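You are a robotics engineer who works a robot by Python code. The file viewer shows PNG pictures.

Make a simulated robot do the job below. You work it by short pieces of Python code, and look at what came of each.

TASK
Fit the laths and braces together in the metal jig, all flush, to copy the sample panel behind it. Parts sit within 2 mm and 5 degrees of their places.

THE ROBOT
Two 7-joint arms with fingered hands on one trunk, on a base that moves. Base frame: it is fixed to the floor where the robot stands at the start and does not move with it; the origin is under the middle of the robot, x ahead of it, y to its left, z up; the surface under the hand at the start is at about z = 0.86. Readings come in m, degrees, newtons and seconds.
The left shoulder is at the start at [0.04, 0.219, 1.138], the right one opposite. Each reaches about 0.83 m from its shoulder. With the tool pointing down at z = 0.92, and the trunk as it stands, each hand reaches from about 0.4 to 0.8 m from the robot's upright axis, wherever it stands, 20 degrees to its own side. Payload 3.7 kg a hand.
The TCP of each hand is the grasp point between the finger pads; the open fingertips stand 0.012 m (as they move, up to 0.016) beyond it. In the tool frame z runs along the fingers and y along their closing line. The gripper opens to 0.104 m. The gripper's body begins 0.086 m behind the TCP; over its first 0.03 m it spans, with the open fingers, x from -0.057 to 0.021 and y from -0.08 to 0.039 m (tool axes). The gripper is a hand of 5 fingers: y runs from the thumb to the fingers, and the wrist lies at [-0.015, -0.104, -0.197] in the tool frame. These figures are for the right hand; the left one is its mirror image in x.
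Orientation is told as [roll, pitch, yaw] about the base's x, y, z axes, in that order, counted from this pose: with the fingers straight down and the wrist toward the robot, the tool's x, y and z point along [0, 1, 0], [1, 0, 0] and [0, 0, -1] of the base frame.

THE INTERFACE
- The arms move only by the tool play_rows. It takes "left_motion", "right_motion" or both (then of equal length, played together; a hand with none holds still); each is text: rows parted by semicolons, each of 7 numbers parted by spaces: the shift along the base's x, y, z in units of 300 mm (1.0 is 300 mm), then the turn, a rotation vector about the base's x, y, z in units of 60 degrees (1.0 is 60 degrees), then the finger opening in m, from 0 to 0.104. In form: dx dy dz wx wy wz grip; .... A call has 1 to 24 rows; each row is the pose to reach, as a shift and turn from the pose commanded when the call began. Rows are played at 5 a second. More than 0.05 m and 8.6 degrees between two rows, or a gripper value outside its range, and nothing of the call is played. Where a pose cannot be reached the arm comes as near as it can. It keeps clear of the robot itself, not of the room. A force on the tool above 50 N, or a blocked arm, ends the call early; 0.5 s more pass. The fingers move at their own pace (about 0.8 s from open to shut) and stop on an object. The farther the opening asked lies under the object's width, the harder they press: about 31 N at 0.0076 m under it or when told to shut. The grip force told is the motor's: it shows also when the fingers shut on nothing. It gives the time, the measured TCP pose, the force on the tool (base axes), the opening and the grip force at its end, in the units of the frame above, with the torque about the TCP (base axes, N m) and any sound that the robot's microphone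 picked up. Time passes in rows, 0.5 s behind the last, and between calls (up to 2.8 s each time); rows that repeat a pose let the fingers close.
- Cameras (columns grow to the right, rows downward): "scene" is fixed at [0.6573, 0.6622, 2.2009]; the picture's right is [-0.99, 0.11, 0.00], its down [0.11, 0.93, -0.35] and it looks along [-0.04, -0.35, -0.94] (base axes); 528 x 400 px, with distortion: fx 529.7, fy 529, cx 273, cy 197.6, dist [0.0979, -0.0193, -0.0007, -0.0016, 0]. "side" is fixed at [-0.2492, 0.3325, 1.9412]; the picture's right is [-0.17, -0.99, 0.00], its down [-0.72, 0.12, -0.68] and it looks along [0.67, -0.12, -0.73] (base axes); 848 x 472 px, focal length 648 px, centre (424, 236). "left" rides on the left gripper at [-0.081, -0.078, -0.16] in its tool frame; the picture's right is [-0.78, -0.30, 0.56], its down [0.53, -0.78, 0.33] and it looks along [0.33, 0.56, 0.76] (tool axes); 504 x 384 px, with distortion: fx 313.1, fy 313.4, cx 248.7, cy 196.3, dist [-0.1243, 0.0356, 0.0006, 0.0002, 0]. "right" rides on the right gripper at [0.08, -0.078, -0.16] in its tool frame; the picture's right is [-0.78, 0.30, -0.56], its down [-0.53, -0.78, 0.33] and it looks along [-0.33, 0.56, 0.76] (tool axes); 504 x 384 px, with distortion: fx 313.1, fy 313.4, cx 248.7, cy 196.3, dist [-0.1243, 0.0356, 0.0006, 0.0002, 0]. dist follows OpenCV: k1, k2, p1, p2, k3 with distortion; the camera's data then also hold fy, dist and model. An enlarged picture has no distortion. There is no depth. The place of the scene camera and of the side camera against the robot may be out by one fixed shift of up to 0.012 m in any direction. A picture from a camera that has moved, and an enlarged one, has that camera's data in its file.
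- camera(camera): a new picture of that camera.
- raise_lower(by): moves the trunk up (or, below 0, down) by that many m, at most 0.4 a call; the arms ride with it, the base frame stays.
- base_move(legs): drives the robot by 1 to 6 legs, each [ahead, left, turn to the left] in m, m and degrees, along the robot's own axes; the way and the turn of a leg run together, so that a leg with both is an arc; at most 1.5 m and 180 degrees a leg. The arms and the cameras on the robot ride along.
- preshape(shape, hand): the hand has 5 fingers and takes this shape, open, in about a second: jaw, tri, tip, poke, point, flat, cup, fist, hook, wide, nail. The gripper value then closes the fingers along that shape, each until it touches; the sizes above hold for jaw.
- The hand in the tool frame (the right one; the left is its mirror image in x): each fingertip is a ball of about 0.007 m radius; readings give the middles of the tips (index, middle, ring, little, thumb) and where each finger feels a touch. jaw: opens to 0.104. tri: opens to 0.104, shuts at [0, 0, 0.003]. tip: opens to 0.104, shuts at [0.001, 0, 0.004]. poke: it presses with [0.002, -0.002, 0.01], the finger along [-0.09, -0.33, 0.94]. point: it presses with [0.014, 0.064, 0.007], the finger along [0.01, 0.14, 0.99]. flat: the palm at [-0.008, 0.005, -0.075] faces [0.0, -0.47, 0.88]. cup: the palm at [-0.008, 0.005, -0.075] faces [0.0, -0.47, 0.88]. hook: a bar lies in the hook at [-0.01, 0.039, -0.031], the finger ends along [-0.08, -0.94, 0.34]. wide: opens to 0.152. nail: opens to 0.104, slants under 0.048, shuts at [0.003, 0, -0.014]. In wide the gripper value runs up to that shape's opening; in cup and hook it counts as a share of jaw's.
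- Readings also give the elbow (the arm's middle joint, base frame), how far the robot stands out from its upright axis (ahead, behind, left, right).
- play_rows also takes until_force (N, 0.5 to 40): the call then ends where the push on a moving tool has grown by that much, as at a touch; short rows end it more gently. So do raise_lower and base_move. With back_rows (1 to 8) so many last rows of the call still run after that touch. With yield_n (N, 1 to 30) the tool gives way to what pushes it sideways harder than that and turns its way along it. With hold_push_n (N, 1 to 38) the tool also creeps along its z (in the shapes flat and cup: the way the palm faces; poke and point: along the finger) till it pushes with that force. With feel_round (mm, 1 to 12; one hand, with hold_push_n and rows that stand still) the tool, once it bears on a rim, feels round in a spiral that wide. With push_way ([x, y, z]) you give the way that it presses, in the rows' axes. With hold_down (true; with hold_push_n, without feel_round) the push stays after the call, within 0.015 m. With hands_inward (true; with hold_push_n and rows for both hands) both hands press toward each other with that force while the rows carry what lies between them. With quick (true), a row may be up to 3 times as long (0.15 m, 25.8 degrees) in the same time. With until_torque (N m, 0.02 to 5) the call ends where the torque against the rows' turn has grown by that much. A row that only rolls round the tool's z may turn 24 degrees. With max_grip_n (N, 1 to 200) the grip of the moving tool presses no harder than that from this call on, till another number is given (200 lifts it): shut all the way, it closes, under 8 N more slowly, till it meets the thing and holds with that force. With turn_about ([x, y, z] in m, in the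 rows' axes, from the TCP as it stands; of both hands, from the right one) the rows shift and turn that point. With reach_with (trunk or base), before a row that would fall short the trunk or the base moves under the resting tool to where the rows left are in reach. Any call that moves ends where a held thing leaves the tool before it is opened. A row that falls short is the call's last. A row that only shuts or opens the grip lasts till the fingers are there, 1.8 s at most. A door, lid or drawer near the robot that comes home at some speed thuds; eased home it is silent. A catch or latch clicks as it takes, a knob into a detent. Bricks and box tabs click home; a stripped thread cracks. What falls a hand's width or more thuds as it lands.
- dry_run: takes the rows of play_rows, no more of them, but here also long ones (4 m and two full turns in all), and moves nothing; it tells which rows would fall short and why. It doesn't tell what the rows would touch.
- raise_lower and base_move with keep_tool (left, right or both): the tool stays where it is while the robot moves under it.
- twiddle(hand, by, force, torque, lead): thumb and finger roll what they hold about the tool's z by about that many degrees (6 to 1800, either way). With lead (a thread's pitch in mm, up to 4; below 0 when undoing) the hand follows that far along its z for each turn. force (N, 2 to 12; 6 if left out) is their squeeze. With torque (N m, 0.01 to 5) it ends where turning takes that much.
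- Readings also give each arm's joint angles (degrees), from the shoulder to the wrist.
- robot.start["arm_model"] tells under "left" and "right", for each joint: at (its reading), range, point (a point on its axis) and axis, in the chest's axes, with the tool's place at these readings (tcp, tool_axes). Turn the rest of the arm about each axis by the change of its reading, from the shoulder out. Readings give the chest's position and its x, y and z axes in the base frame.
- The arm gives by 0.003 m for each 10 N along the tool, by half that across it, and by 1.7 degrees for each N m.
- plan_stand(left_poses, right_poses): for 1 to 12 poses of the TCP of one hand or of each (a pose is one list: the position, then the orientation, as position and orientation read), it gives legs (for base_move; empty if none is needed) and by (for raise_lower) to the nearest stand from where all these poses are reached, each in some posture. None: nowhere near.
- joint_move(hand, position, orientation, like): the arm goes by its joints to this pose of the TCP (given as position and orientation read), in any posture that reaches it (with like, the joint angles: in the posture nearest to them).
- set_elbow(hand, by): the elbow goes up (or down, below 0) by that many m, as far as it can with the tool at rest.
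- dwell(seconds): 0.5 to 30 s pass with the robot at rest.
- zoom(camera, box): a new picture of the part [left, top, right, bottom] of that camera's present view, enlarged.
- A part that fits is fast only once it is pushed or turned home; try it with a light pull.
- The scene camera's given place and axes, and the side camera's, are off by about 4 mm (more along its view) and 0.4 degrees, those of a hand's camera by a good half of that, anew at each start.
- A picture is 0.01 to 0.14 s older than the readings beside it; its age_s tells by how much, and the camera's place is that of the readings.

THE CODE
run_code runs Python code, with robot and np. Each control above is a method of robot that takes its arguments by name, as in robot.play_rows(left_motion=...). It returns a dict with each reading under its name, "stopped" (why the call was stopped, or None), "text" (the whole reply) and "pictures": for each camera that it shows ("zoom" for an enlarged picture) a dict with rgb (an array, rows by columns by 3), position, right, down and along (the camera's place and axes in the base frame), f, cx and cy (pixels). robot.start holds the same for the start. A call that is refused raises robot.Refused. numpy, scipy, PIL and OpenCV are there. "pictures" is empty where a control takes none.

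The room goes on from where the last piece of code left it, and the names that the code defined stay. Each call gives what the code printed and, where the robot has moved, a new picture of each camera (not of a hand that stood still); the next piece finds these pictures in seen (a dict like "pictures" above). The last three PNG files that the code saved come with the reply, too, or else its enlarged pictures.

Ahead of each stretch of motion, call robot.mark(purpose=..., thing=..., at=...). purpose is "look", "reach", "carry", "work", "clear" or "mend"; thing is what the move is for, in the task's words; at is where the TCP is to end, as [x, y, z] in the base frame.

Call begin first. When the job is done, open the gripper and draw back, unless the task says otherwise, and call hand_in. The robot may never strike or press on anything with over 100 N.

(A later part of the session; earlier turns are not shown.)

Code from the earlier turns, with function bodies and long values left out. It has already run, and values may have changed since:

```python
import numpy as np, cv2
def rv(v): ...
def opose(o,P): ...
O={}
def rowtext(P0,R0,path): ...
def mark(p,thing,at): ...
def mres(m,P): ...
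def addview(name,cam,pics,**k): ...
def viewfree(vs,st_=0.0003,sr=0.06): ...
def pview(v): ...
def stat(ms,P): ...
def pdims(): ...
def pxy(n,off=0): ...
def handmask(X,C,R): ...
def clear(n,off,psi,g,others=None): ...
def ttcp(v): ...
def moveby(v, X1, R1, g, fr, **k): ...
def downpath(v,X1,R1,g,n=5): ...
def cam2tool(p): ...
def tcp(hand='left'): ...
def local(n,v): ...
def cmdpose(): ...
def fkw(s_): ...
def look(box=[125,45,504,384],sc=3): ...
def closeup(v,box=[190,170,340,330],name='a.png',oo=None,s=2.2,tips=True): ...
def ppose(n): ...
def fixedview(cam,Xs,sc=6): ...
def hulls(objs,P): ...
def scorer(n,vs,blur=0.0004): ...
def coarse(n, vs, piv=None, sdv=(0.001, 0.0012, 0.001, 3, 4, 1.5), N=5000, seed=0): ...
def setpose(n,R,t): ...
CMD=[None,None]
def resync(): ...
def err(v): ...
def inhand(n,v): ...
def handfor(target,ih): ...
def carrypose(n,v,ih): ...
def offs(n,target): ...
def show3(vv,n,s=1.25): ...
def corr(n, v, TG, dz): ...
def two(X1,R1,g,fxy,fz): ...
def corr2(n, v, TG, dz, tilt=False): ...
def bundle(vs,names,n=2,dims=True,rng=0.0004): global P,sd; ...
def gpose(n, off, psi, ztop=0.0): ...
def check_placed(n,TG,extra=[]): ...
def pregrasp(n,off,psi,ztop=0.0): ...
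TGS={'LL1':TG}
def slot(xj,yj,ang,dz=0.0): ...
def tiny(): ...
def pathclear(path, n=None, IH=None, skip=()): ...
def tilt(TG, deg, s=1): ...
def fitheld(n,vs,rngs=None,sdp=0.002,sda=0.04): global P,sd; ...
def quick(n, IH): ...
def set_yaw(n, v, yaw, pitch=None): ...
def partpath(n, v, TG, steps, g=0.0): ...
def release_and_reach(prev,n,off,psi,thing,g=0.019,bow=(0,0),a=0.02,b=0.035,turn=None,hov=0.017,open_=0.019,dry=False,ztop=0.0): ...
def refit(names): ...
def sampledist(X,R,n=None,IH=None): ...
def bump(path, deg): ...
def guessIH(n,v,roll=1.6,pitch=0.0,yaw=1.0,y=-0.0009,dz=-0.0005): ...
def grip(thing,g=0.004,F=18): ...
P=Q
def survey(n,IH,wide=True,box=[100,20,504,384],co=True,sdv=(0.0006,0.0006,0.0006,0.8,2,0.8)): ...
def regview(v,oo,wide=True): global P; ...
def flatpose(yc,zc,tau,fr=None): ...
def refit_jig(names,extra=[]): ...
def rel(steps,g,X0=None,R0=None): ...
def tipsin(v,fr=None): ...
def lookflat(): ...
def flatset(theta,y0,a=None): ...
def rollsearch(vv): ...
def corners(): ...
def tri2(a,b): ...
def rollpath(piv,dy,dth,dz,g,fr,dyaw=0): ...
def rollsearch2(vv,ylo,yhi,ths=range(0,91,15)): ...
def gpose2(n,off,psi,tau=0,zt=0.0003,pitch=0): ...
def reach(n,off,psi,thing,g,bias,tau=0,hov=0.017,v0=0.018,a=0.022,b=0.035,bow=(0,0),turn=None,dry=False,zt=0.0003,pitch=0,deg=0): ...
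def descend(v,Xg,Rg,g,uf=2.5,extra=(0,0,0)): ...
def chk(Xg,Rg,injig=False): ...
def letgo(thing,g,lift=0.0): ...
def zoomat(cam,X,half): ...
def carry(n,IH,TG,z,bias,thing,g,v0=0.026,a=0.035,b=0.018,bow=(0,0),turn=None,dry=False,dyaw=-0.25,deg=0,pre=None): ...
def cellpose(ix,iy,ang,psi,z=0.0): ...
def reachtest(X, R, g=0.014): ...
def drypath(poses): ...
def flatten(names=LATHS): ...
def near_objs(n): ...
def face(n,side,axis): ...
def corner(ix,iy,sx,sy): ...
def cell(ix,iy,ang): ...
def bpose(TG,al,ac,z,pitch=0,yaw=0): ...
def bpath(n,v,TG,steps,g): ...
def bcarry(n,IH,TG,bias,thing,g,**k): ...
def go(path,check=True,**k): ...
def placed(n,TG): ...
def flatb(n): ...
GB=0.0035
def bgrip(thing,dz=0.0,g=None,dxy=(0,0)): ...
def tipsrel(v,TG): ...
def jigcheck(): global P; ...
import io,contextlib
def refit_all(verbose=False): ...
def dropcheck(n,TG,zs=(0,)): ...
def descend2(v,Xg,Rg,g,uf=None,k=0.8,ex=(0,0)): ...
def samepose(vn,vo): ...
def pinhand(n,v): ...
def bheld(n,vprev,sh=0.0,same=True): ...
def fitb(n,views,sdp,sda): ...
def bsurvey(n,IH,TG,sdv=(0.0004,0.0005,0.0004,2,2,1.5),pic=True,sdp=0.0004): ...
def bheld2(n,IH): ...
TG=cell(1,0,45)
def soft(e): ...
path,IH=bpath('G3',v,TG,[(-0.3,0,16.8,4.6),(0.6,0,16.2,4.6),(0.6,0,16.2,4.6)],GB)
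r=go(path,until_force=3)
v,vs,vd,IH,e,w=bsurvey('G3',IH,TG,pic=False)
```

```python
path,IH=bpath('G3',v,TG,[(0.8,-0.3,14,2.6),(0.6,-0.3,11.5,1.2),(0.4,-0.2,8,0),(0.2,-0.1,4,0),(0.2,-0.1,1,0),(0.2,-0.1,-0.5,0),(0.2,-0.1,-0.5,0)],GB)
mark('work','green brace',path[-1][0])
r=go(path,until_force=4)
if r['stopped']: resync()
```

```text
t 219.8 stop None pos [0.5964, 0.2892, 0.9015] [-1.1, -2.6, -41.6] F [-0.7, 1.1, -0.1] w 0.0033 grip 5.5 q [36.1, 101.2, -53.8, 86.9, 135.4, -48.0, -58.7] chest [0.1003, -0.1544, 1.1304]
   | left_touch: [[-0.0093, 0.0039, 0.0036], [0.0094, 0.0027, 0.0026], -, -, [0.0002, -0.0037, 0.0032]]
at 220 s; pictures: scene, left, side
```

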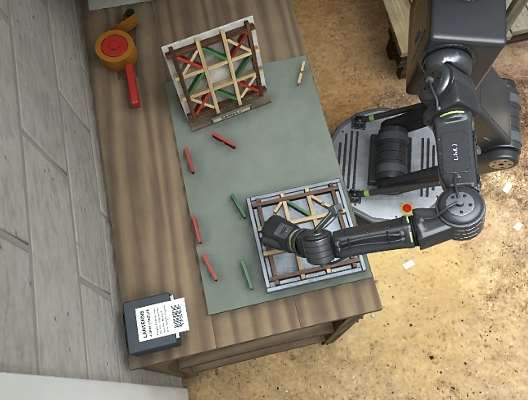

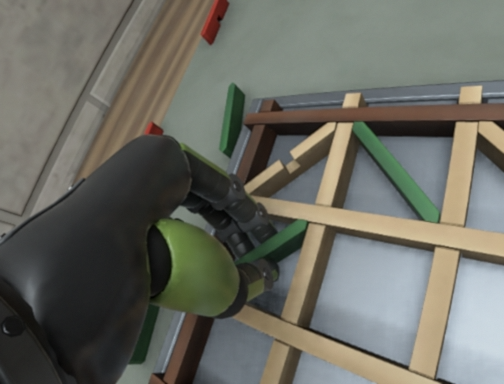

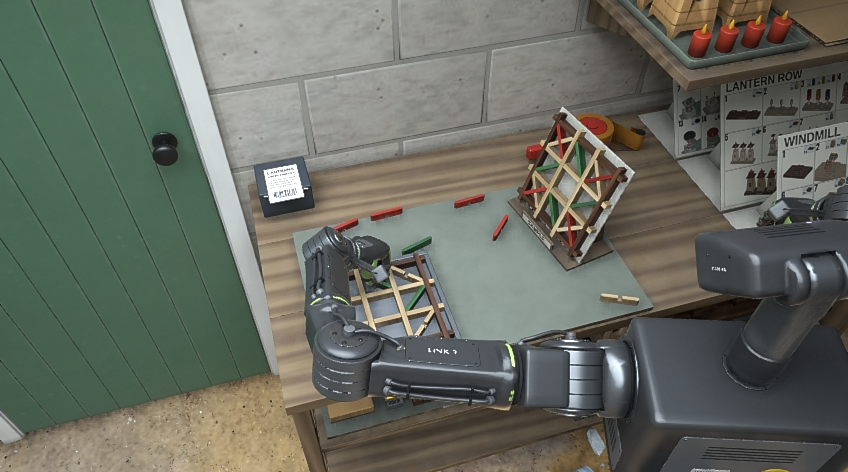

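```python
v,vs,vd,IH,e,w=bsurvey('G3',IH,TG,(0.0004,0.0005,0.0008,2,3,3))
```

```text
reg (866, 0.074) left307 [0.51 0.34 0.14] [-0.055  0.036 -0.021]
true-cmd mm [ 2.   -1.3   0.46] deg [-0.14  0.23 -0.14]
fit G3 [('left', 60, 0.06), ('side', 75, 0.087)] sd [0.24 0.19 0.3 ] [0.4  0.42 0.6 ]
in hand: top [ 1.18 -1.86 -2.1 ] roll,pitch,yaw [ 3.35 -4.62  5.18]
G3 ends (along,across,up) mm [ 1.44 -1.52 -0.88] [1.26 1.13 3.63] roll,pitch,yaw [ 0.81 -3.31  1.98]
at 220 s; pictures: t.png, a.png
```

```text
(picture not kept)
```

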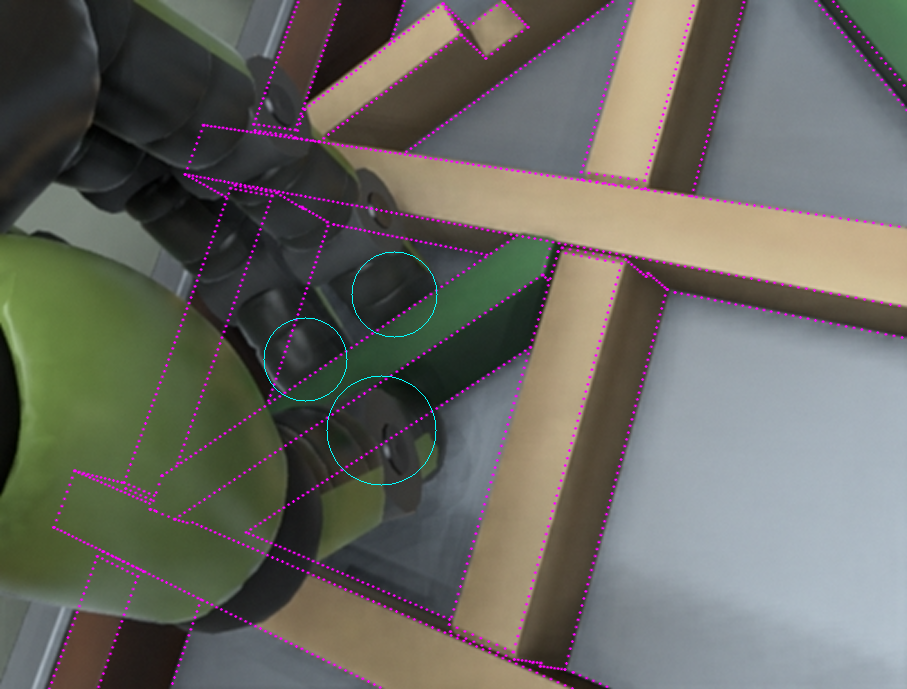

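```python
letgo('green brace',0.014,0.001)
```

```text
t 220.6 stop None pos [0.596, 0.29, 0.9037] [-1.1, -2.6, -41.6] F [0.0, -0.4, -0.2] w 0.0098 grip 0.0 q [36.2, 101.4, -53.9, 87.0, 135.5, -48.1, -58.7] chest [0.1002, -0.1544, 1.1304]
at 221 s; pictures: scene, left, side
```

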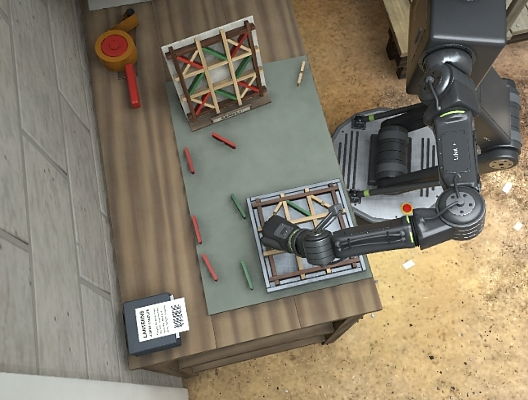

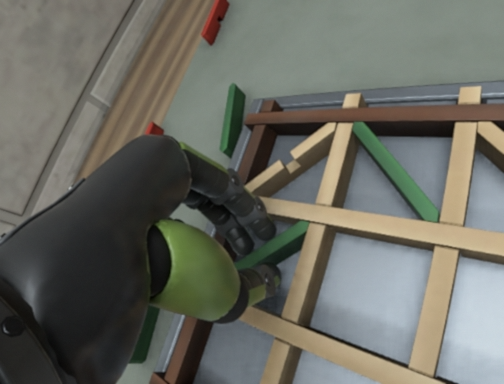

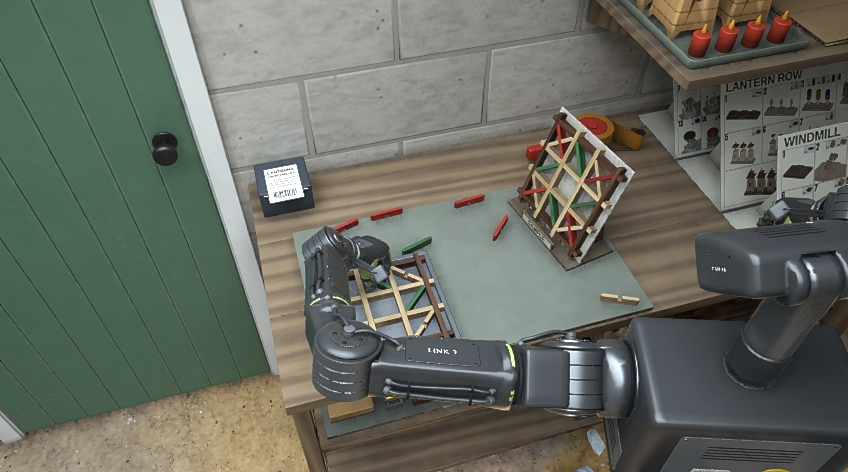

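```python
v,e=dropcheck('G3',TG,(0,3)); placed('G3',TG)
print(np.degrees(P['R4.a']))
if abs(np.degrees(P['R4.a'])-143)<10: P['R4.a']-=np.pi
buf=io.StringIO()
with contextlib.redirect_stdout(buf): path=reach('R4',0.0,-127,'red brace',0.018,(1.5,-2.5,0.5),tau=-3,v0=0.018,a=0.02,b=0.025,hov=0.016,zt=0.0,dry=True)
print(buf.getvalue()); print([sampledist(X,R) for X,R,g in path], sampledist(*gpose2('R4',0,-127,-3)))
```

```text
reg (871, 0.076) left310 [ 1.29 -0.   -1.48] [-0.038 -0.011 -0.026]
true-cmd mm [ 1.52 -0.85  0.44] deg [-0.16  0.24 -0.15]
[(90, 3), (78, 0)]
fit G3 [('left', 69, 0.092), ('scene', 39, 0.313), ('side', 81, 0.155)] sd [0.16 0.17 0.24] [0.24 0.4  0.48]
G3 ends (along,across,up) mm [-0.28  1.09  1.51] [-0.31  1.33  3.6 ] roll,pitch,yaw [-1.67 -1.54  0.16]
142.53988748471335
15 rows
clear jig:1 G3:5 G3:12 UL2:14 W3:16 LD2:16 LD2:16 jig:27 :99 :99 :99 R4:20 R4:16 R4:15 :99
[0.5969 0.2894 0.9143] [ -1.   -2.6 -41.4] 0.014
[0.601  0.2794 0.9264] [ -0.9  -2.6 -44.3] 0.014
[0.6098 0.2575 0.9297] [ -0.9  -2.7 -50.7] 0.014
[0.6203 0.2314 0.9315] [ -0.8  -2.8 -58.3] 0.0142
[0.6308 0.2053 0.9322] [ -0.8  -2.8 -65.9] 0.0147
[0.6413 0.1792 0.9323] [ -0.7  -2.9 -73.6] 0.0153
[0.6519 0.1531 0.9319] [ -0.6  -3.  -81.2] 0.0159
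[0.6624 0.127  0.931 ] [ -0.5  -3.  -88.8] 0.0164
[0.6729 0.1009 0.9297] [ -0.4  -3.  -96.4] 0.017
[0.6834 0.0748 0.9277] [  -0.3   -3.  -104. ] 0.0175
[0.6939 0.0487 0.925 ] [  -0.2   -3.  -111.6] 0.018
[0.7032 0.0257 0.9217] [  -0.1   -3.  -118.3] 0.018
[0.7101 0.0085 0.9178] [  -0.1   -3.  -123.3] 0.018
[ 0.7148 -0.003   0.9133] [  -0.    -3.  -126.7] 0.018
[ 0.7162 -0.0067  0.9066] [  -0.    -3.  -127.8] 0.018
every row is in reach
left fingertips at the last pose, as now bent (base frame): [[0.701, -0.012, 0.903], [0.715, -0.023, 0.903], [0.742, -0.015, 0.968], [0.751, -0.022, 0.973], [0.725, 0.004, 0.903]]

[342, 334, 312, 285, 260, 234, 207, 180, 152, 126, 99, 75, 56, 44, 39] 31
at 221 s; pictures: scene, side, t.png, a.png
```

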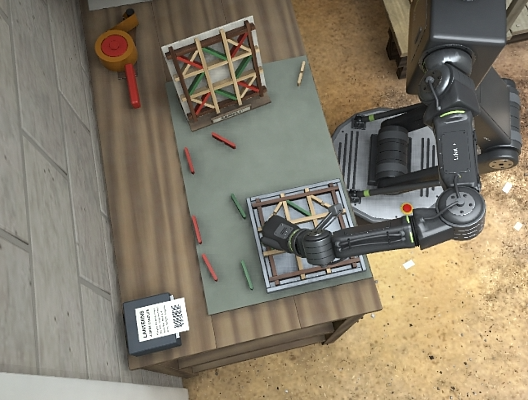

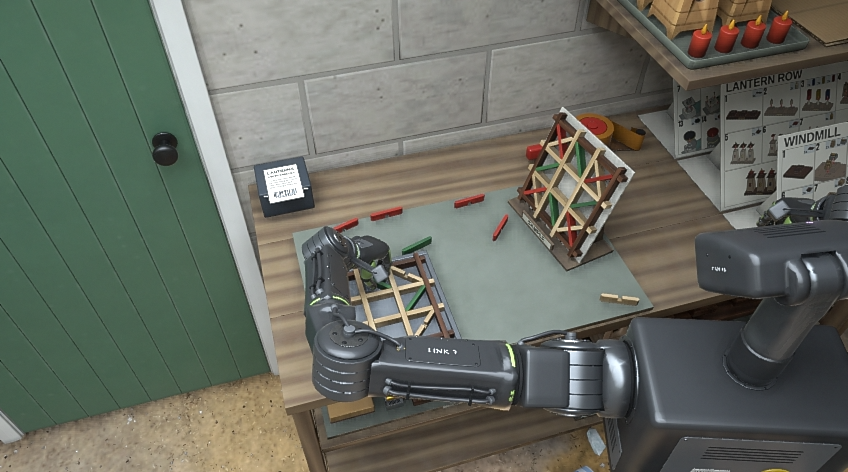

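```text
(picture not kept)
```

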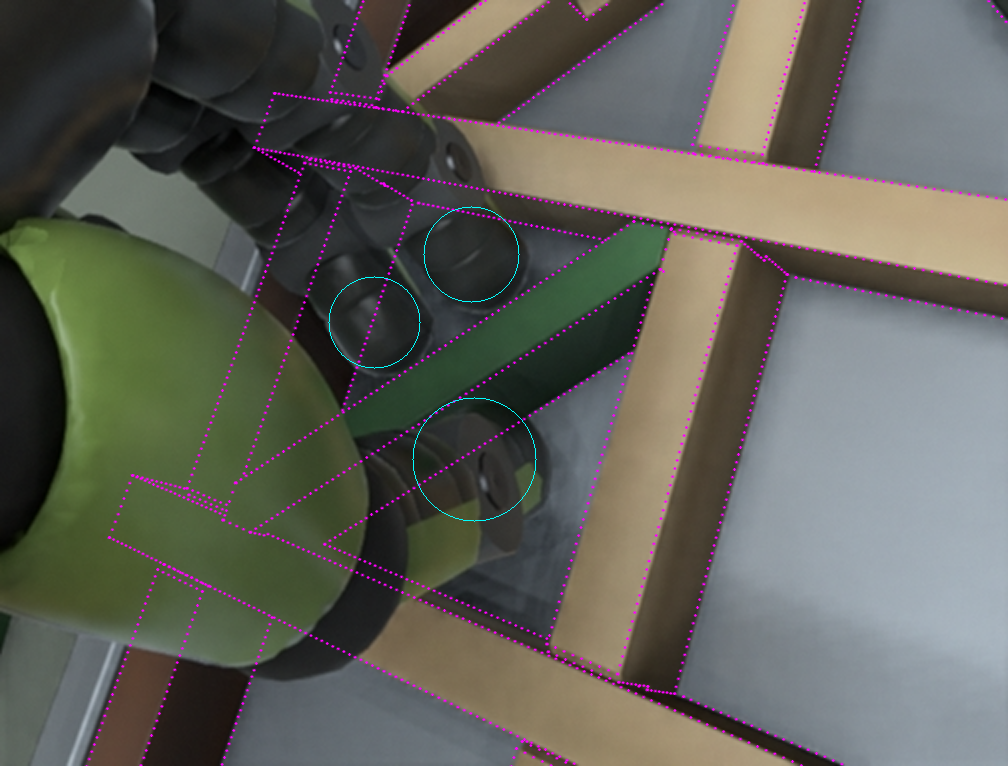

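```python
Xg,Rg=reach('R4',0.0,-127,'red brace',0.018,(1.5,-2.5,0.5),tau=-3,v0=0.018,a=0.02,b=0.025,hov=0.016,zt=-0.0003)
```

```text
15 rows
clear jig:1 G3:5 G3:12 UL2:14 W3:16 LD2:16 LD2:16 jig:27 :99 :99 :99 R4:20 R4:16 R4:15 :99
t 224.1 stop None pos [0.7174, -0.0065, 0.9056] [0.0, -3.0, -127.9] F [-1.0, 0.5, -0.4] w 0.0154 grip 0.1 q [82.4, 21.5, -54.9, 15.2, 92.1, -111.8, -116.5] chest [0.102, -0.1573, 1.1325]
at 224 s; pictures: scene, left, side
```

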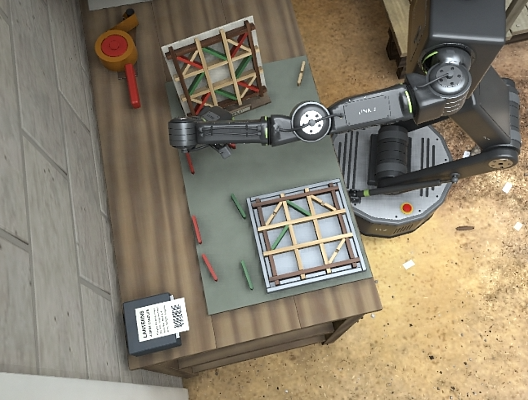

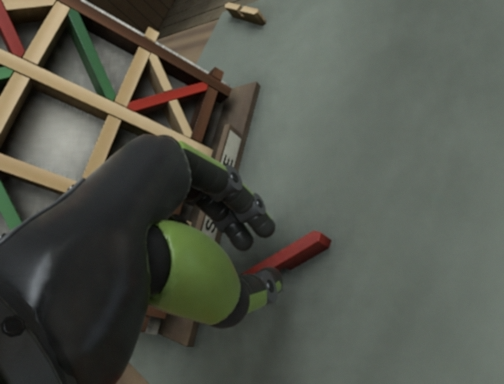

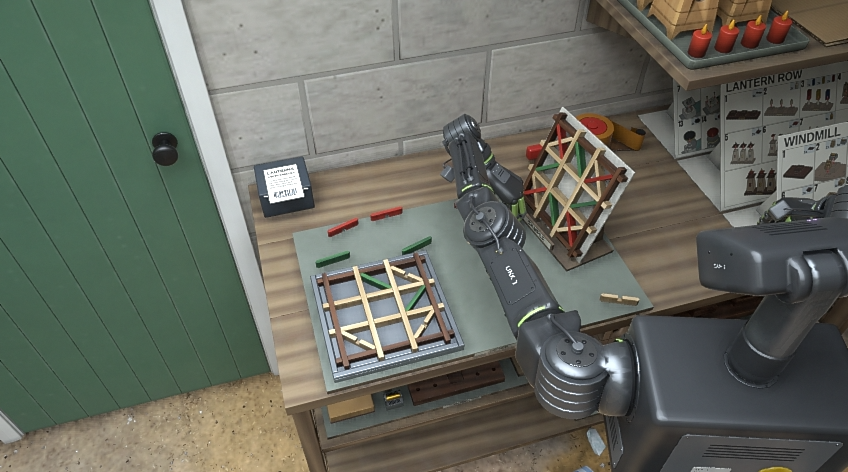

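```python
r_=refit_all()
v=chk(Xg,Rg,True)
closeup(v,[180,160,400,350],'a.png',[O[k] for k in['R3','R4']],1.6)
```

```text
G4 ends (along,across,up) mm [-0.35  0.84  0.17] [-0.36 -0.14  0.14] roll,pitch,yaw [ 0.37  0.02 -0.72]
W2 ends (along,across,up) mm [-0.35  0.91 -0.09] [-0.35  0.84 -0.14] roll,pitch,yaw [ 0.05  0.04 -0.05]
W1 ends (along,across,up) mm [ 0.5   0.31 -0.03] [ 0.5  -0.15  0.05] roll,pitch,yaw [ 0.07 -0.06 -0.34]
W3 ends (along,across,up) mm [ 0.34  0.29 -0.08] [0.34 0.37 0.14] roll,pitch,yaw [ 0.12 -0.16  0.06]
G3 ends (along,across,up) mm [-0.19  0.38 -0.45] [-0.2  -0.78 -0.5 ] roll,pitch,yaw [-0.11  0.03 -0.86]
lath end heights {'LD1': [-0.1, -0.1], 'LL2': [-0.3, -0.3], 'LL1': [-0.3, -0.4], 'LD2': [-0.3, -0.5], 'UL1': [-0.4, -0.1], 'UD1': [-0.1, -0.3], 'UL2': [-0.4, -0.1], 'UD2': [-0.2, -0.2]}
reg (95, 0.052) left315 [ 0.67 -2.62  0.74] [-0.011  0.012  0.035]
true-cmd mm [ 0.19 -3.02  0.98] deg [ 0.02  0.01 -0.31]
hand - wanted, tool axes mm [ -0.72   2.07 -16.4 ] deg [ 0.01 -0.05  0.6 ]
at 224 s; pictures: t.png, a.png
```

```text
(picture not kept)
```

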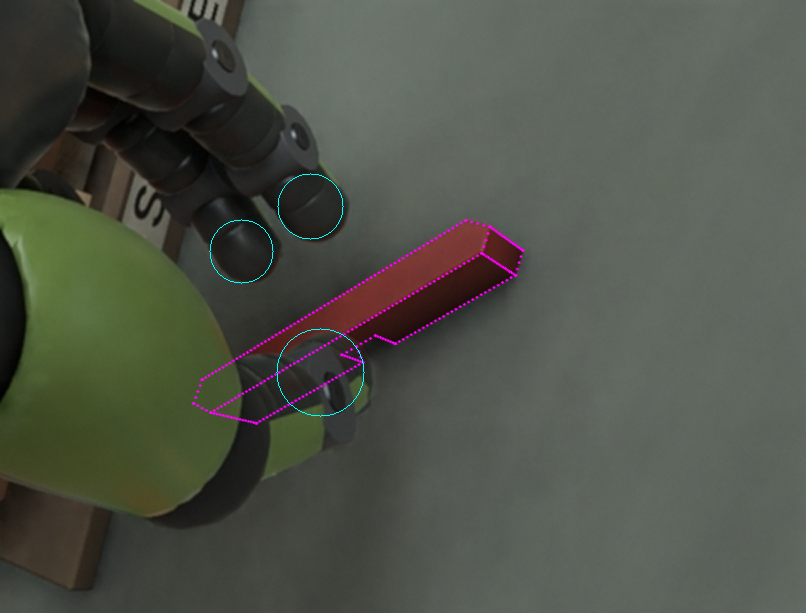

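```python
for n_ in('G4','W2','W1','W3','G3'): flatb(n_)
X,R=ttcp(v); print(robot.dry_run(left_motion=rowtext(*CMD,[(CMD[0]+Xg-X,Rg@R.T@CMD[1],0.018)]))['text'][:200])
descend2(v,Xg,Rg,0.018,uf=None);
```

```text
every row is in reach
left fingertips at the last pose, as now bent (base frame): [[0.701, -0.014, 0.887], [0.715, -0.025, 0.887], [0.744, -0.013, 0.945], [0.753, -0.019, 0.951], [0.728, 0.007, 0.886]
t 225.1 stop None pos [0.7186, -0.0068, 0.8923] [-0.1, -3.0, -127.6] F [-0.8, -0.7, 1.0] w 0.0154 grip 0.1 q [83.2, 18.9, -55.7, 8.3, 90.9, -110.6, -120.8] chest [0.1018, -0.1568, 1.131]
   | left hand out of reach, approached as far as the arm can: row 4 (row 4: the arm is stretched; short by 0.004 m and 0.0 degrees)
at 225 s; pictures: scene, left, side
```

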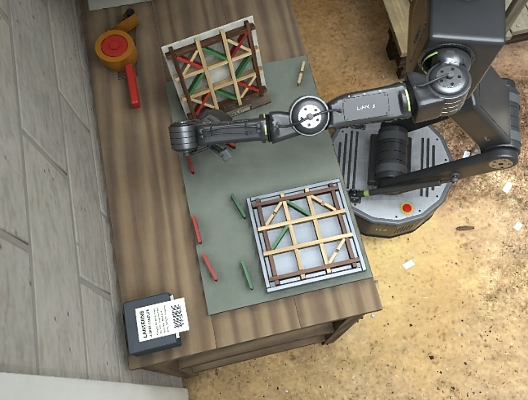

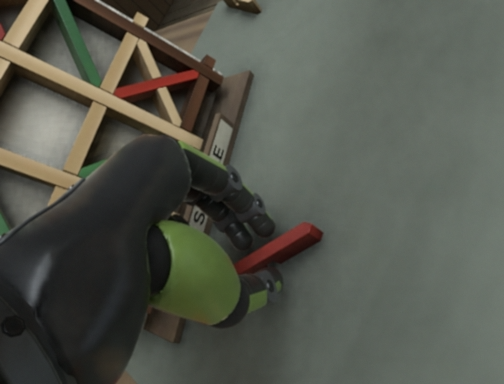

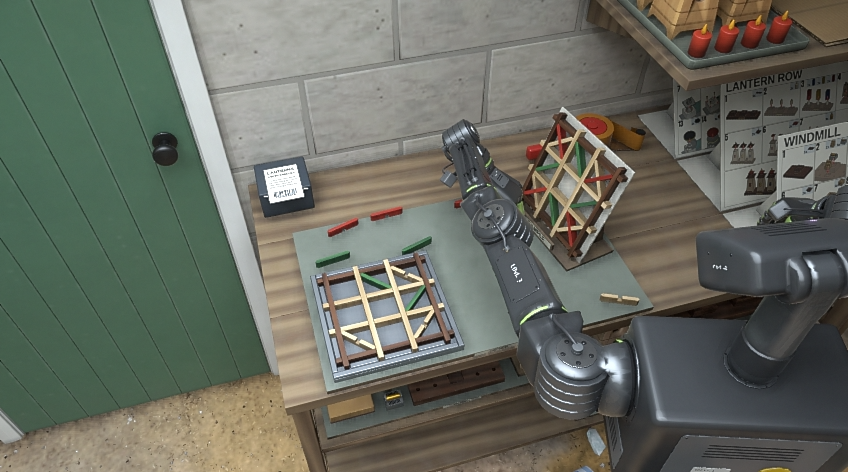

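```python
v=chk(Xg,Rg,True); tipsrel(v,opose(O['R4'],P));
```

```text
reg (69, 0.071) left316 [ 0.47 -1.8   0.32] [0.001 0.022 0.034]
true-cmd mm [ 0.13 -2.95  3.25] deg [-0.03  0.17 -0.43]
hand - wanted, tool axes mm [-0.1   0.11 -2.49] deg [-0.13 -0.1   0.12]
index, middle, thumb in the slot frame [[-9.3, -17.2, 15.9], [9.2, -16.8, 16.4], [0.6, 15.6, 16.1]]
at 225 s; pictures: t.png
```

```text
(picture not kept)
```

```python
resync(); err(v)
Xg,Rg=gpose2('R4',0.0,-127,0.5,-0.0006)
X,R=ttcp(v); b=np.array([0.0002,-0.003,0.001])
X1=Xg-b; R1=Rg@R.T@CMD[1]; print((X1-CMD[0])*1000)
path=two(X1,R1,0.018,[0.6,1,1],[0.4,1,1]); mark('reach','red brace',Xg); go(path)
```

```text
resync [-2.9859  0.5321  2.6524]
true-cmd mm [ 3.11 -3.48  0.6 ] deg [-0.03  0.17 -0.43]
[ 2.8453 -0.7264 -3.2644]
t 226.6 stop None pos [0.7196, -0.0052, 0.8882] [-0.1, 0.6, -127.2] F [0.0, 0.3, 0.5] w 0.0154 grip 0.0 q [79.0, 24.9, -56.6, 25.0, 93.3, -108.0, -111.6] chest [0.1017, -0.1568, 1.1311]
at 227 s; pictures: scene, left, side
```

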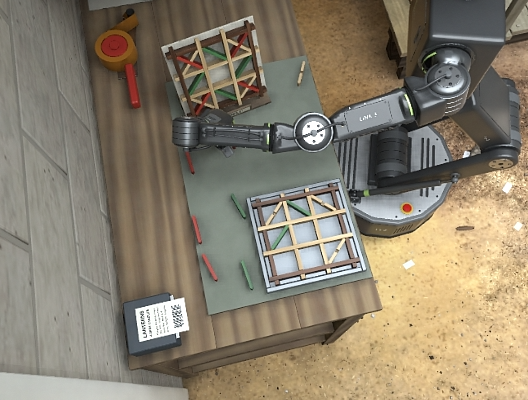

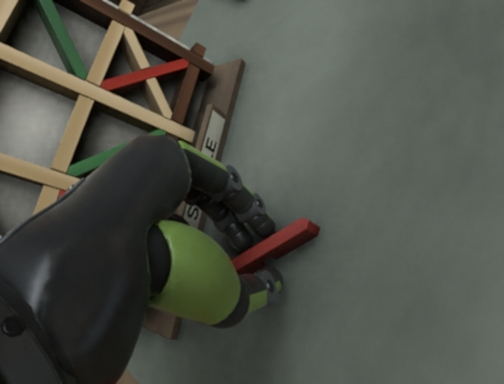

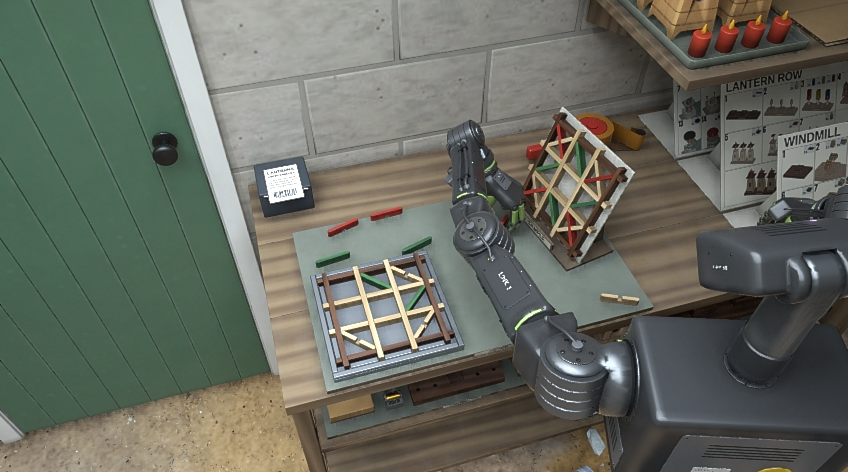

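```python
v=chk(Xg,Rg,True); tipsrel(v,opose(O['R4'],P));
```

```text
reg (67, 0.037) left317 [ 1.1  -2.37  0.43] [-0.003  0.016  0.019]
true-cmd mm [ 1.42 -1.88  0.45] deg [ 0.15  0.28 -0.25]
hand - wanted, tool axes mm [ 0.29 -1.63  0.56] deg [ 0.07 -0.18 -0.17]
index, middle, thumb in the slot frame [[-8.9, -15.6, 11.4], [9.6, -15.1, 12.0], [0.9, 17.2, 13.7]]
at 227 s; pictures: t.png
```

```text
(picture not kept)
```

```python
GB=0.003
d_=Rg[:,1]*1.1; bgrip('red brace',0.0,dxy=(d_[0],d_[1]))
```

```text
t 228.3 stop None pos [0.7192, -0.0071, 0.8882] [-0.1, 0.6, -127.2] F [-0.3, -0.3, 0.2] w 0.0044 grip 6.4 q [78.8, 25.0, -56.5, 25.5, 93.4, -107.9, -111.3] chest [0.1017, -0.1568, 1.1311]
   | left_mean force: [0.03, 0.14, -0.06]
   | left_touch: [[-0.0093, 0.0041, 0.0046], [0.0089, 0.0043, 0.0043], -, -, [0.0005, -0.0039, 0.0027]]
   | right_mean force: [0.04, 0.16, -0.04]
[[ -8.7   8.9   3.7]
 [  8.8   9.4   4.6]
 [  0.6 -10.2   2.7]]
at 228 s; pictures: scene, left, side
```

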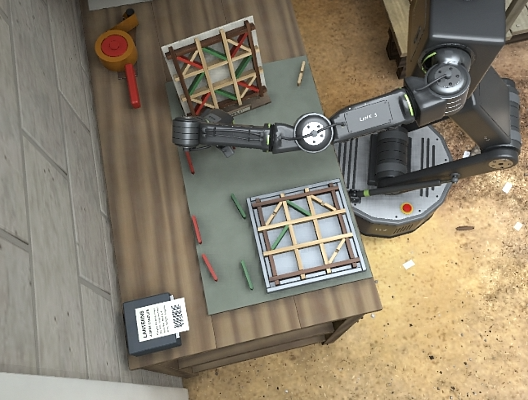

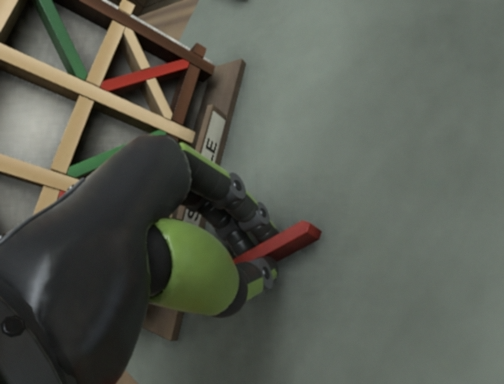

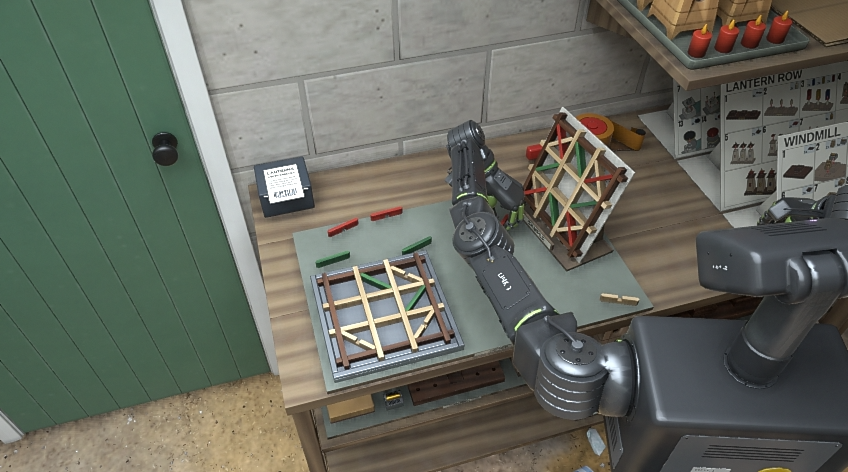

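```python
v,IH=bheld('R4',v,same=True)
```

```text
fit R4 [('left', 100, 0.122), ('scene', 73, 0.462), ('side', 126, 0.279)] sd [0.11 0.12 0.12] [0.11 0.4  0.28]
in hand: top [-0.97 -0.26 -1.14] roll,pitch,yaw [ 7.2   1.11 -3.12]
at 228 s; pictures: t.png, a.png
```

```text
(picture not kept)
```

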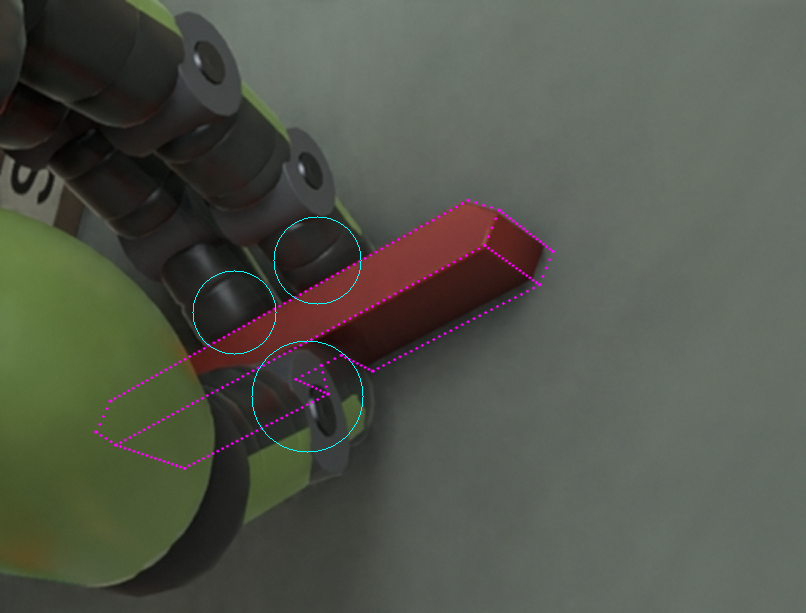

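```python
def leftonly(n,v,x=0.0,z=-0.0013):
    R=np.diag([1,-1,-1.])@rv(np.radians([3,0,0])); IH=(R,np.array([x,-0.0016,z])-R@[0,0,P['bh']]); carrypose(n,v,IH)
    coarse(n,[v],[-x,0,0.014],(0.0008,0.0006,0.0003,3,4,1.5)); fitheld(n,[v],None,0.0005,0.04); IH=pinhand(n,v); tiny()
    closeup(v,[200,170,370,320],'a.png',[O[n]],1.6); return IH
IH=leftonly('R4',v,-0.0003)
```

```text
fit R4 [('left', 105, 0.033)] sd [0.19 0.25 0.43] [0.34 0.39 0.65]
in hand: top [-0.49 -0.35 -1.01] roll,pitch,yaw [ 2.13 -0.07 -2.31]
at 228 s; pictures: t.png, a.png
```

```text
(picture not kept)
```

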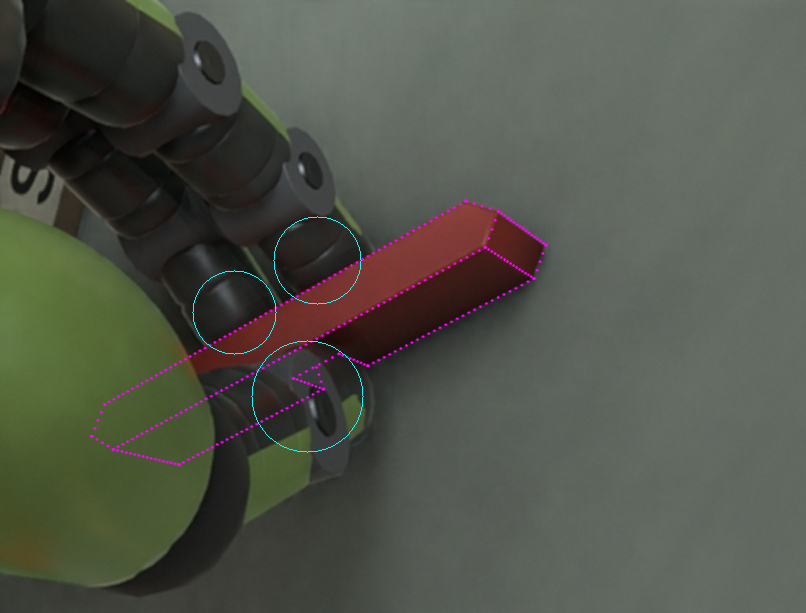

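```python
def mate(TG,m):
    R,t=opose(O[m],P); d=TG[0].T@(t-TG[1])*1000; print('light brace centre in the red slot (along, across)',np.round(d[:2],2),'angle',round((np.degrees(np.arctan2(*(TG[0].T@R)[[1,0],0]))+180)%180,2)); return d[:2]
TG=cell(-1,-1,45); TGS['R4']=TG; mate(TG,'W2')
buf=io.StringIO()
with contextlib.redirect_stdout(buf): path=carry('R4',IH,bpose(TG,-1.5,0,0,5),0.0235,(1.0,-0.5,0.5),'red brace',GB,v0=0.016,a=0.04,b=0.02,dry=True)
print(buf.getvalue().split('\n')[1],buf.getvalue().split('\n')[-4:-2]); ds=[sampledist(X,R,'R4',IH) for X,R,g in path]; print(ds)
if min(ds)>=15: carry('R4',IH,bpose(TG,-1.5,0,0,5),0.0235,(1.0,-0.5,0.5),'red brace',GB,v0=0.016,a=0.04,b=0.02,dyaw=0.1)
```

```text
diagonal 79.38 play +- 0.82 centre off nominal [0.32 0.19]
light brace centre in the red slot (along, across) [0.41 0.05] angle 90.17
clear :99 :99 :99 :99 :99 :99 :99 :99 :99 :99 LL1:17 UD2:16 LL2:15 LL2:11 G4:8 LL2:2 ['[0.4736 0.2102 0.9248] [ -5.1  -1.9 -36.5]', 'every row is in reach']
[22, 32, 55, 82, 108, 134, 156, 178, 201, 222, 243, 265, 284, 299, 309, 312]
16 rows
clear :99 :99 :99 :99 :99 :99 :99 :99 :99 :99 LL1:17 UD2:16 LL2:15 LL2:11 G4:8 LL2:2
t 232.6 stop None pos [0.4734, 0.2107, 0.9256] [-5.1, -2.0, -36.6] F [-0.6, 0.4, -0.6] w 0.0046 grip 7.1 q [43.1, 123.9, -68.6, 121.7, 139.5, -31.7, -49.6] chest [0.0995, -0.1555, 1.1324]
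   | left_touch: [[-0.0089, 0.0029, 0.0039], [0.0089, 0.0039, 0.003], -, -, [-0.0002, -0.0038, 0.0024]]
at 233 s; pictures: scene, left, side
```

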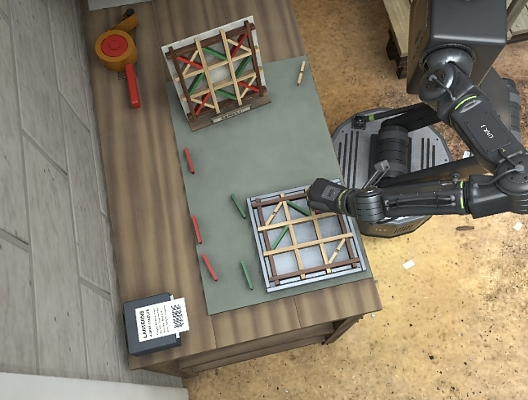

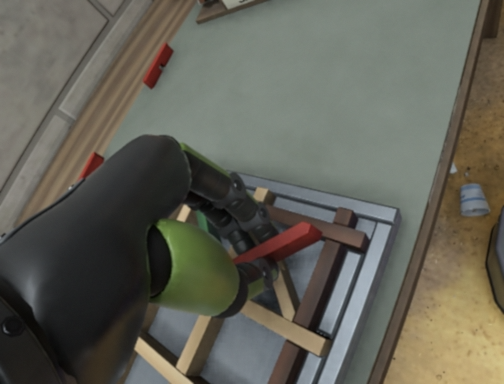

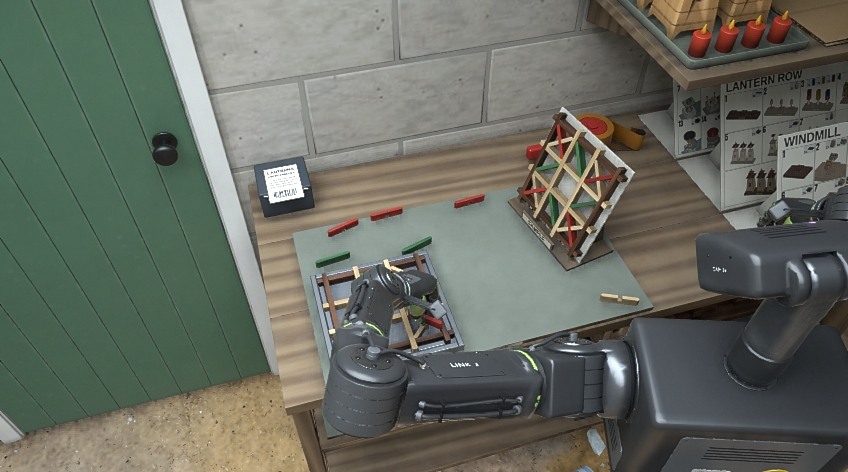

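```python
v,vs,vd,IH,e,w=bsurvey('R4',IH,TG,(0.0005,0.0007,0.0006,3,3,2.5))
```

```text
reg (502, 0.046) left321 [0.35 0.16 0.62] [0.093 0.052 0.071]
true-cmd mm [ 1.68 -1.06  0.6 ] deg [-0.17 -0.04 -0.52]
fit R4 [('left', 94, 0.044), ('side', 158, 0.056)] sd [0.17 0.07 0.26] [0.13 0.28 0.25]
in hand: top [-0.64 -1.14 -2.37] roll,pitch,yaw [ 1.83 -0.31 -3.09]
R4 ends (along,across,up) mm [-1.37  0.66 28.22] [-1.67 -0.98 21.65] roll,pitch,yaw [-0.45  4.85 -1.19]
at 233 s; pictures: t.png, a.png
```

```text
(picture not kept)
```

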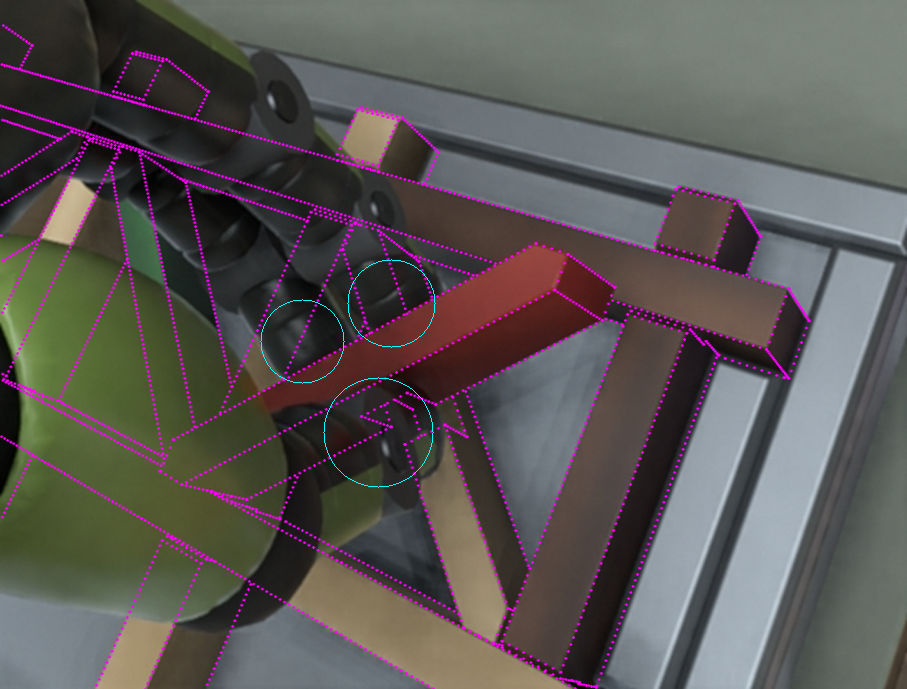

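```python
path,IH=bpath('R4',v,TG,[(-1.4,0,22,5),(-1.2,0,18.8,5),(-0.2,0,17.2,4.8),(0.7,0,16.8,4.6),(0.7,0,16.8,4.6)],GB)
r=go(path,until_force=3)
if r['stopped']: resync()
```

```text
t 233.8 stop None pos [0.4761, 0.2116, 0.9166] [-5.1, -1.3, -35.2] F [-0.2, -0.4, 0.5] w 0.0046 grip 7.3 q [41.6, 123.3, -68.8, 121.7, 138.3, -29.6, -48.1] chest [0.0995, -0.1556, 1.1324]
   | left_touch: [[-0.0089, 0.0038, 0.0032], [0.0085, 0.004, 0.0026], -, -, [-0.0012, -0.0039, 0.0025]]
at 234 s; pictures: scene, left, side
```

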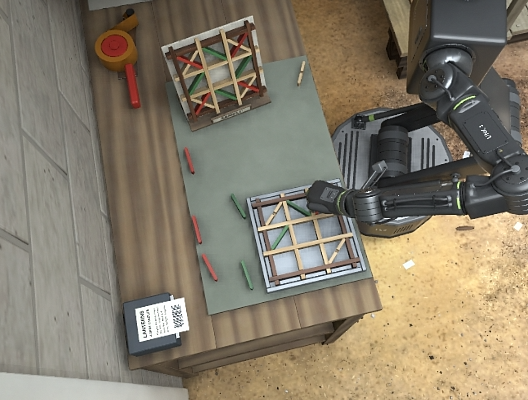

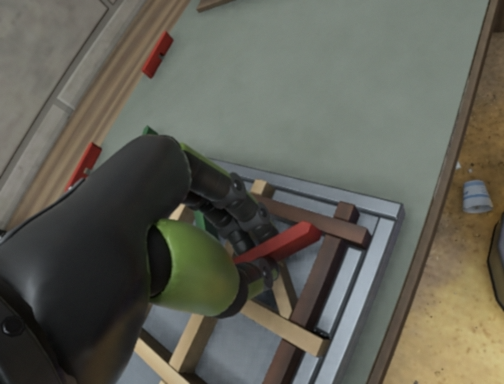

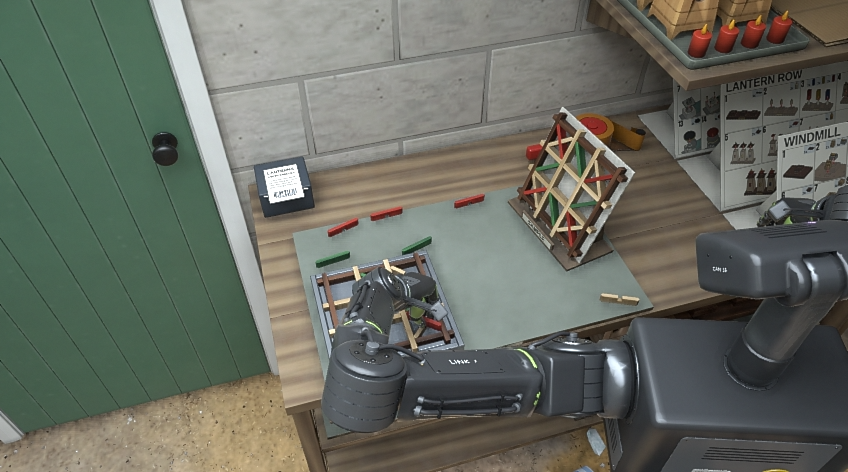

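```python
v,vs,vd,IH,e,w=bsurvey('R4',IH,TG,pic=False)
```

```text
reg (508, 0.046) left324 [-0.05 -1.11 -0.07] [ 0.014 -0.029  0.   ]
true-cmd mm [ 2.02 -0.93 -0.13] deg [-0.24  0.18 -0.39]
fit R4 [('left', 96, 0.122), ('side', 152, 0.1)] sd [0.19 0.1  0.27] [0.18 0.32 0.32]
in hand: top [-0.66 -0.84 -1.89] roll,pitch,yaw [ 1.83 -0.71 -2.5 ]
R4 ends (along,across,up) mm [ 1.14 -0.97 18.58] [ 0.91  0.04 12.63] roll,pitch,yaw [0.17 4.4  0.74]
at 234 s; pictures: t.png
```

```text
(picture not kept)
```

```python
path,IH=bpath('R4',v,TG,[(0.8,-0.15,14.8,3.2),(0.65,-0.05,13.2,1.4),(0.55,0,12,0),(0.55,0,11.3,0),(0.55,0,11.3,0)],GB)
mark('work','red brace',path[-1][0])
r=go(path,until_force=2.5)
if r['stopped']: resync()
```

```text
t 235.1 stop stopped in row 4 (left hand): the force on the tool changed by as much as was asked; the commanded pose now lies on the row's line, as far along as the tool got pos [0.4738, 0.2099, 0.9148] [-1.1, -1.9, -35.8] F [-0.5, 0.1, -0.5] w 0.0046 grip 7.5 q [40.5, 124.9, -69.2, 124.8, 135.2, -24.6, -47.9] chest [0.0995, -0.1555, 1.1324]
   | left_touch: [[-0.0091, 0.0049, 0.0041], [0.0087, 0.0044, 0.0028], -, -, [-0.0014, -0.0042, 0.0033]]
time_s: 235.1
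left_position: [0.4738, 0.2099, 0.9148]
left_orientation: [-1.1, -1.9, -35.8]
left_wrist_force: [-0.5, 0.1, -0.5]
left_ft_torque: [-0.03, 0.0, 0.02]
left_width: 0.0046
left_finger_force: 7.5
left_shape: tri
left_fingertips: [[-0.0091, 0.0097, 0.004], [0.0082, 0.01, 0.003], [0.0253, -0.0044, -0.0662], [0.0362, -0.0046, -0.0708], [0.0009, -0.0093, 0.0031]]
left_touch: [[-0.0091, 0.0049, 0.0041], [0.0087, 0.0044, 0.0028], -, -, [-0.0014, -0.0042, 0.0033]]
left_joint angles: [40.5, 124.9, -69.2, 124.8, 135.2, -24.6, -47.9]
left_elbow: [0.1523, 0.3336, 1.2636]
right_position: [0.4187,
resync [ 0.018  -0.2933  2.2832]
at 235 s; pictures: scene, left, side
```

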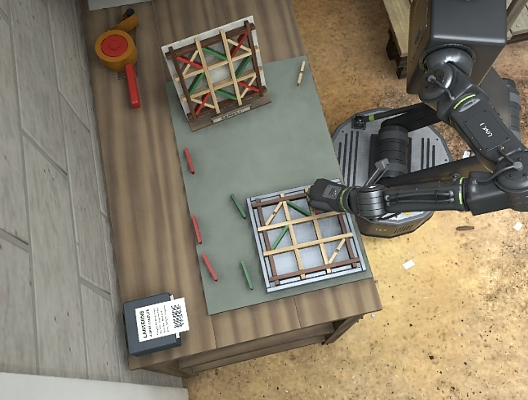

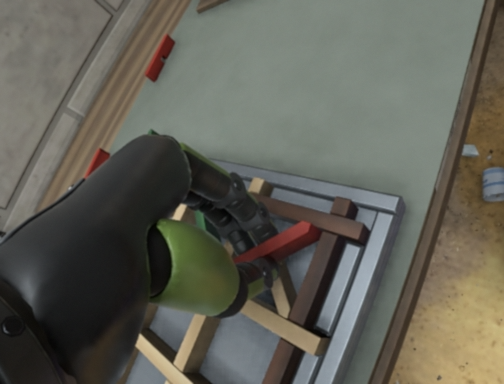

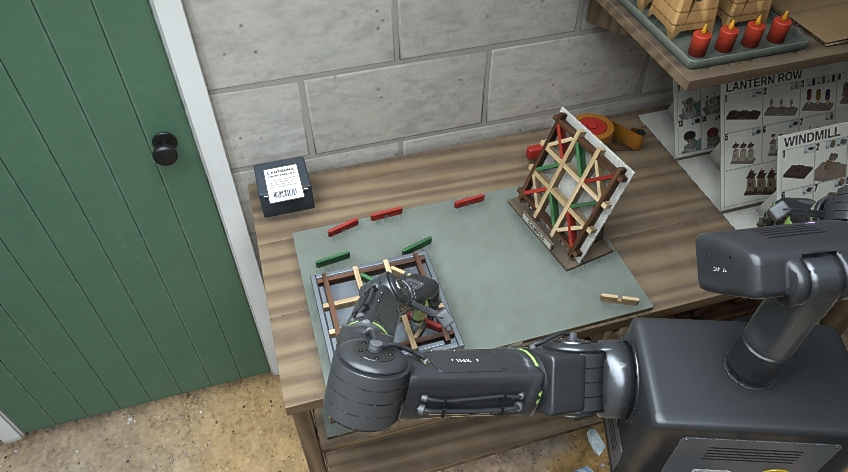

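```python
v,vs,vd,IH,e,w=bsurvey('R4',IH,TG,(0.0004,0.0005,0.0005,2,3,3)); tipsrel(v,TG);
```

```text
reg (539, 0.049) left327 [0.55 0.59 0.38] [0.018 0.073 0.036]
true-cmd mm [ 2.51 -0.19 -0.31] deg [-0.6   0.21 -0.04]
fit R4 [('left', 93, 0.089), ('side', 135, 0.083)] sd [0.19 0.13 0.29] [0.24 0.31 0.41]
in hand: top [-0.68 -0.82 -1.95] roll,pitch,yaw [ 1.9  -0.52 -2.45]
R4 ends (along,across,up) mm [ 1.07 -0.45 13.8 ] [ 1.06  0.08 13.13] roll,pitch,yaw [-0.14  0.49  0.39]
index, middle, thumb in the slot frame [[-6.8, -11.3, 25.4], [10.5, -10.7, 26.1], [2.3, 8.2, 25.4]]
at 235 s; pictures: t.png, a.png
```

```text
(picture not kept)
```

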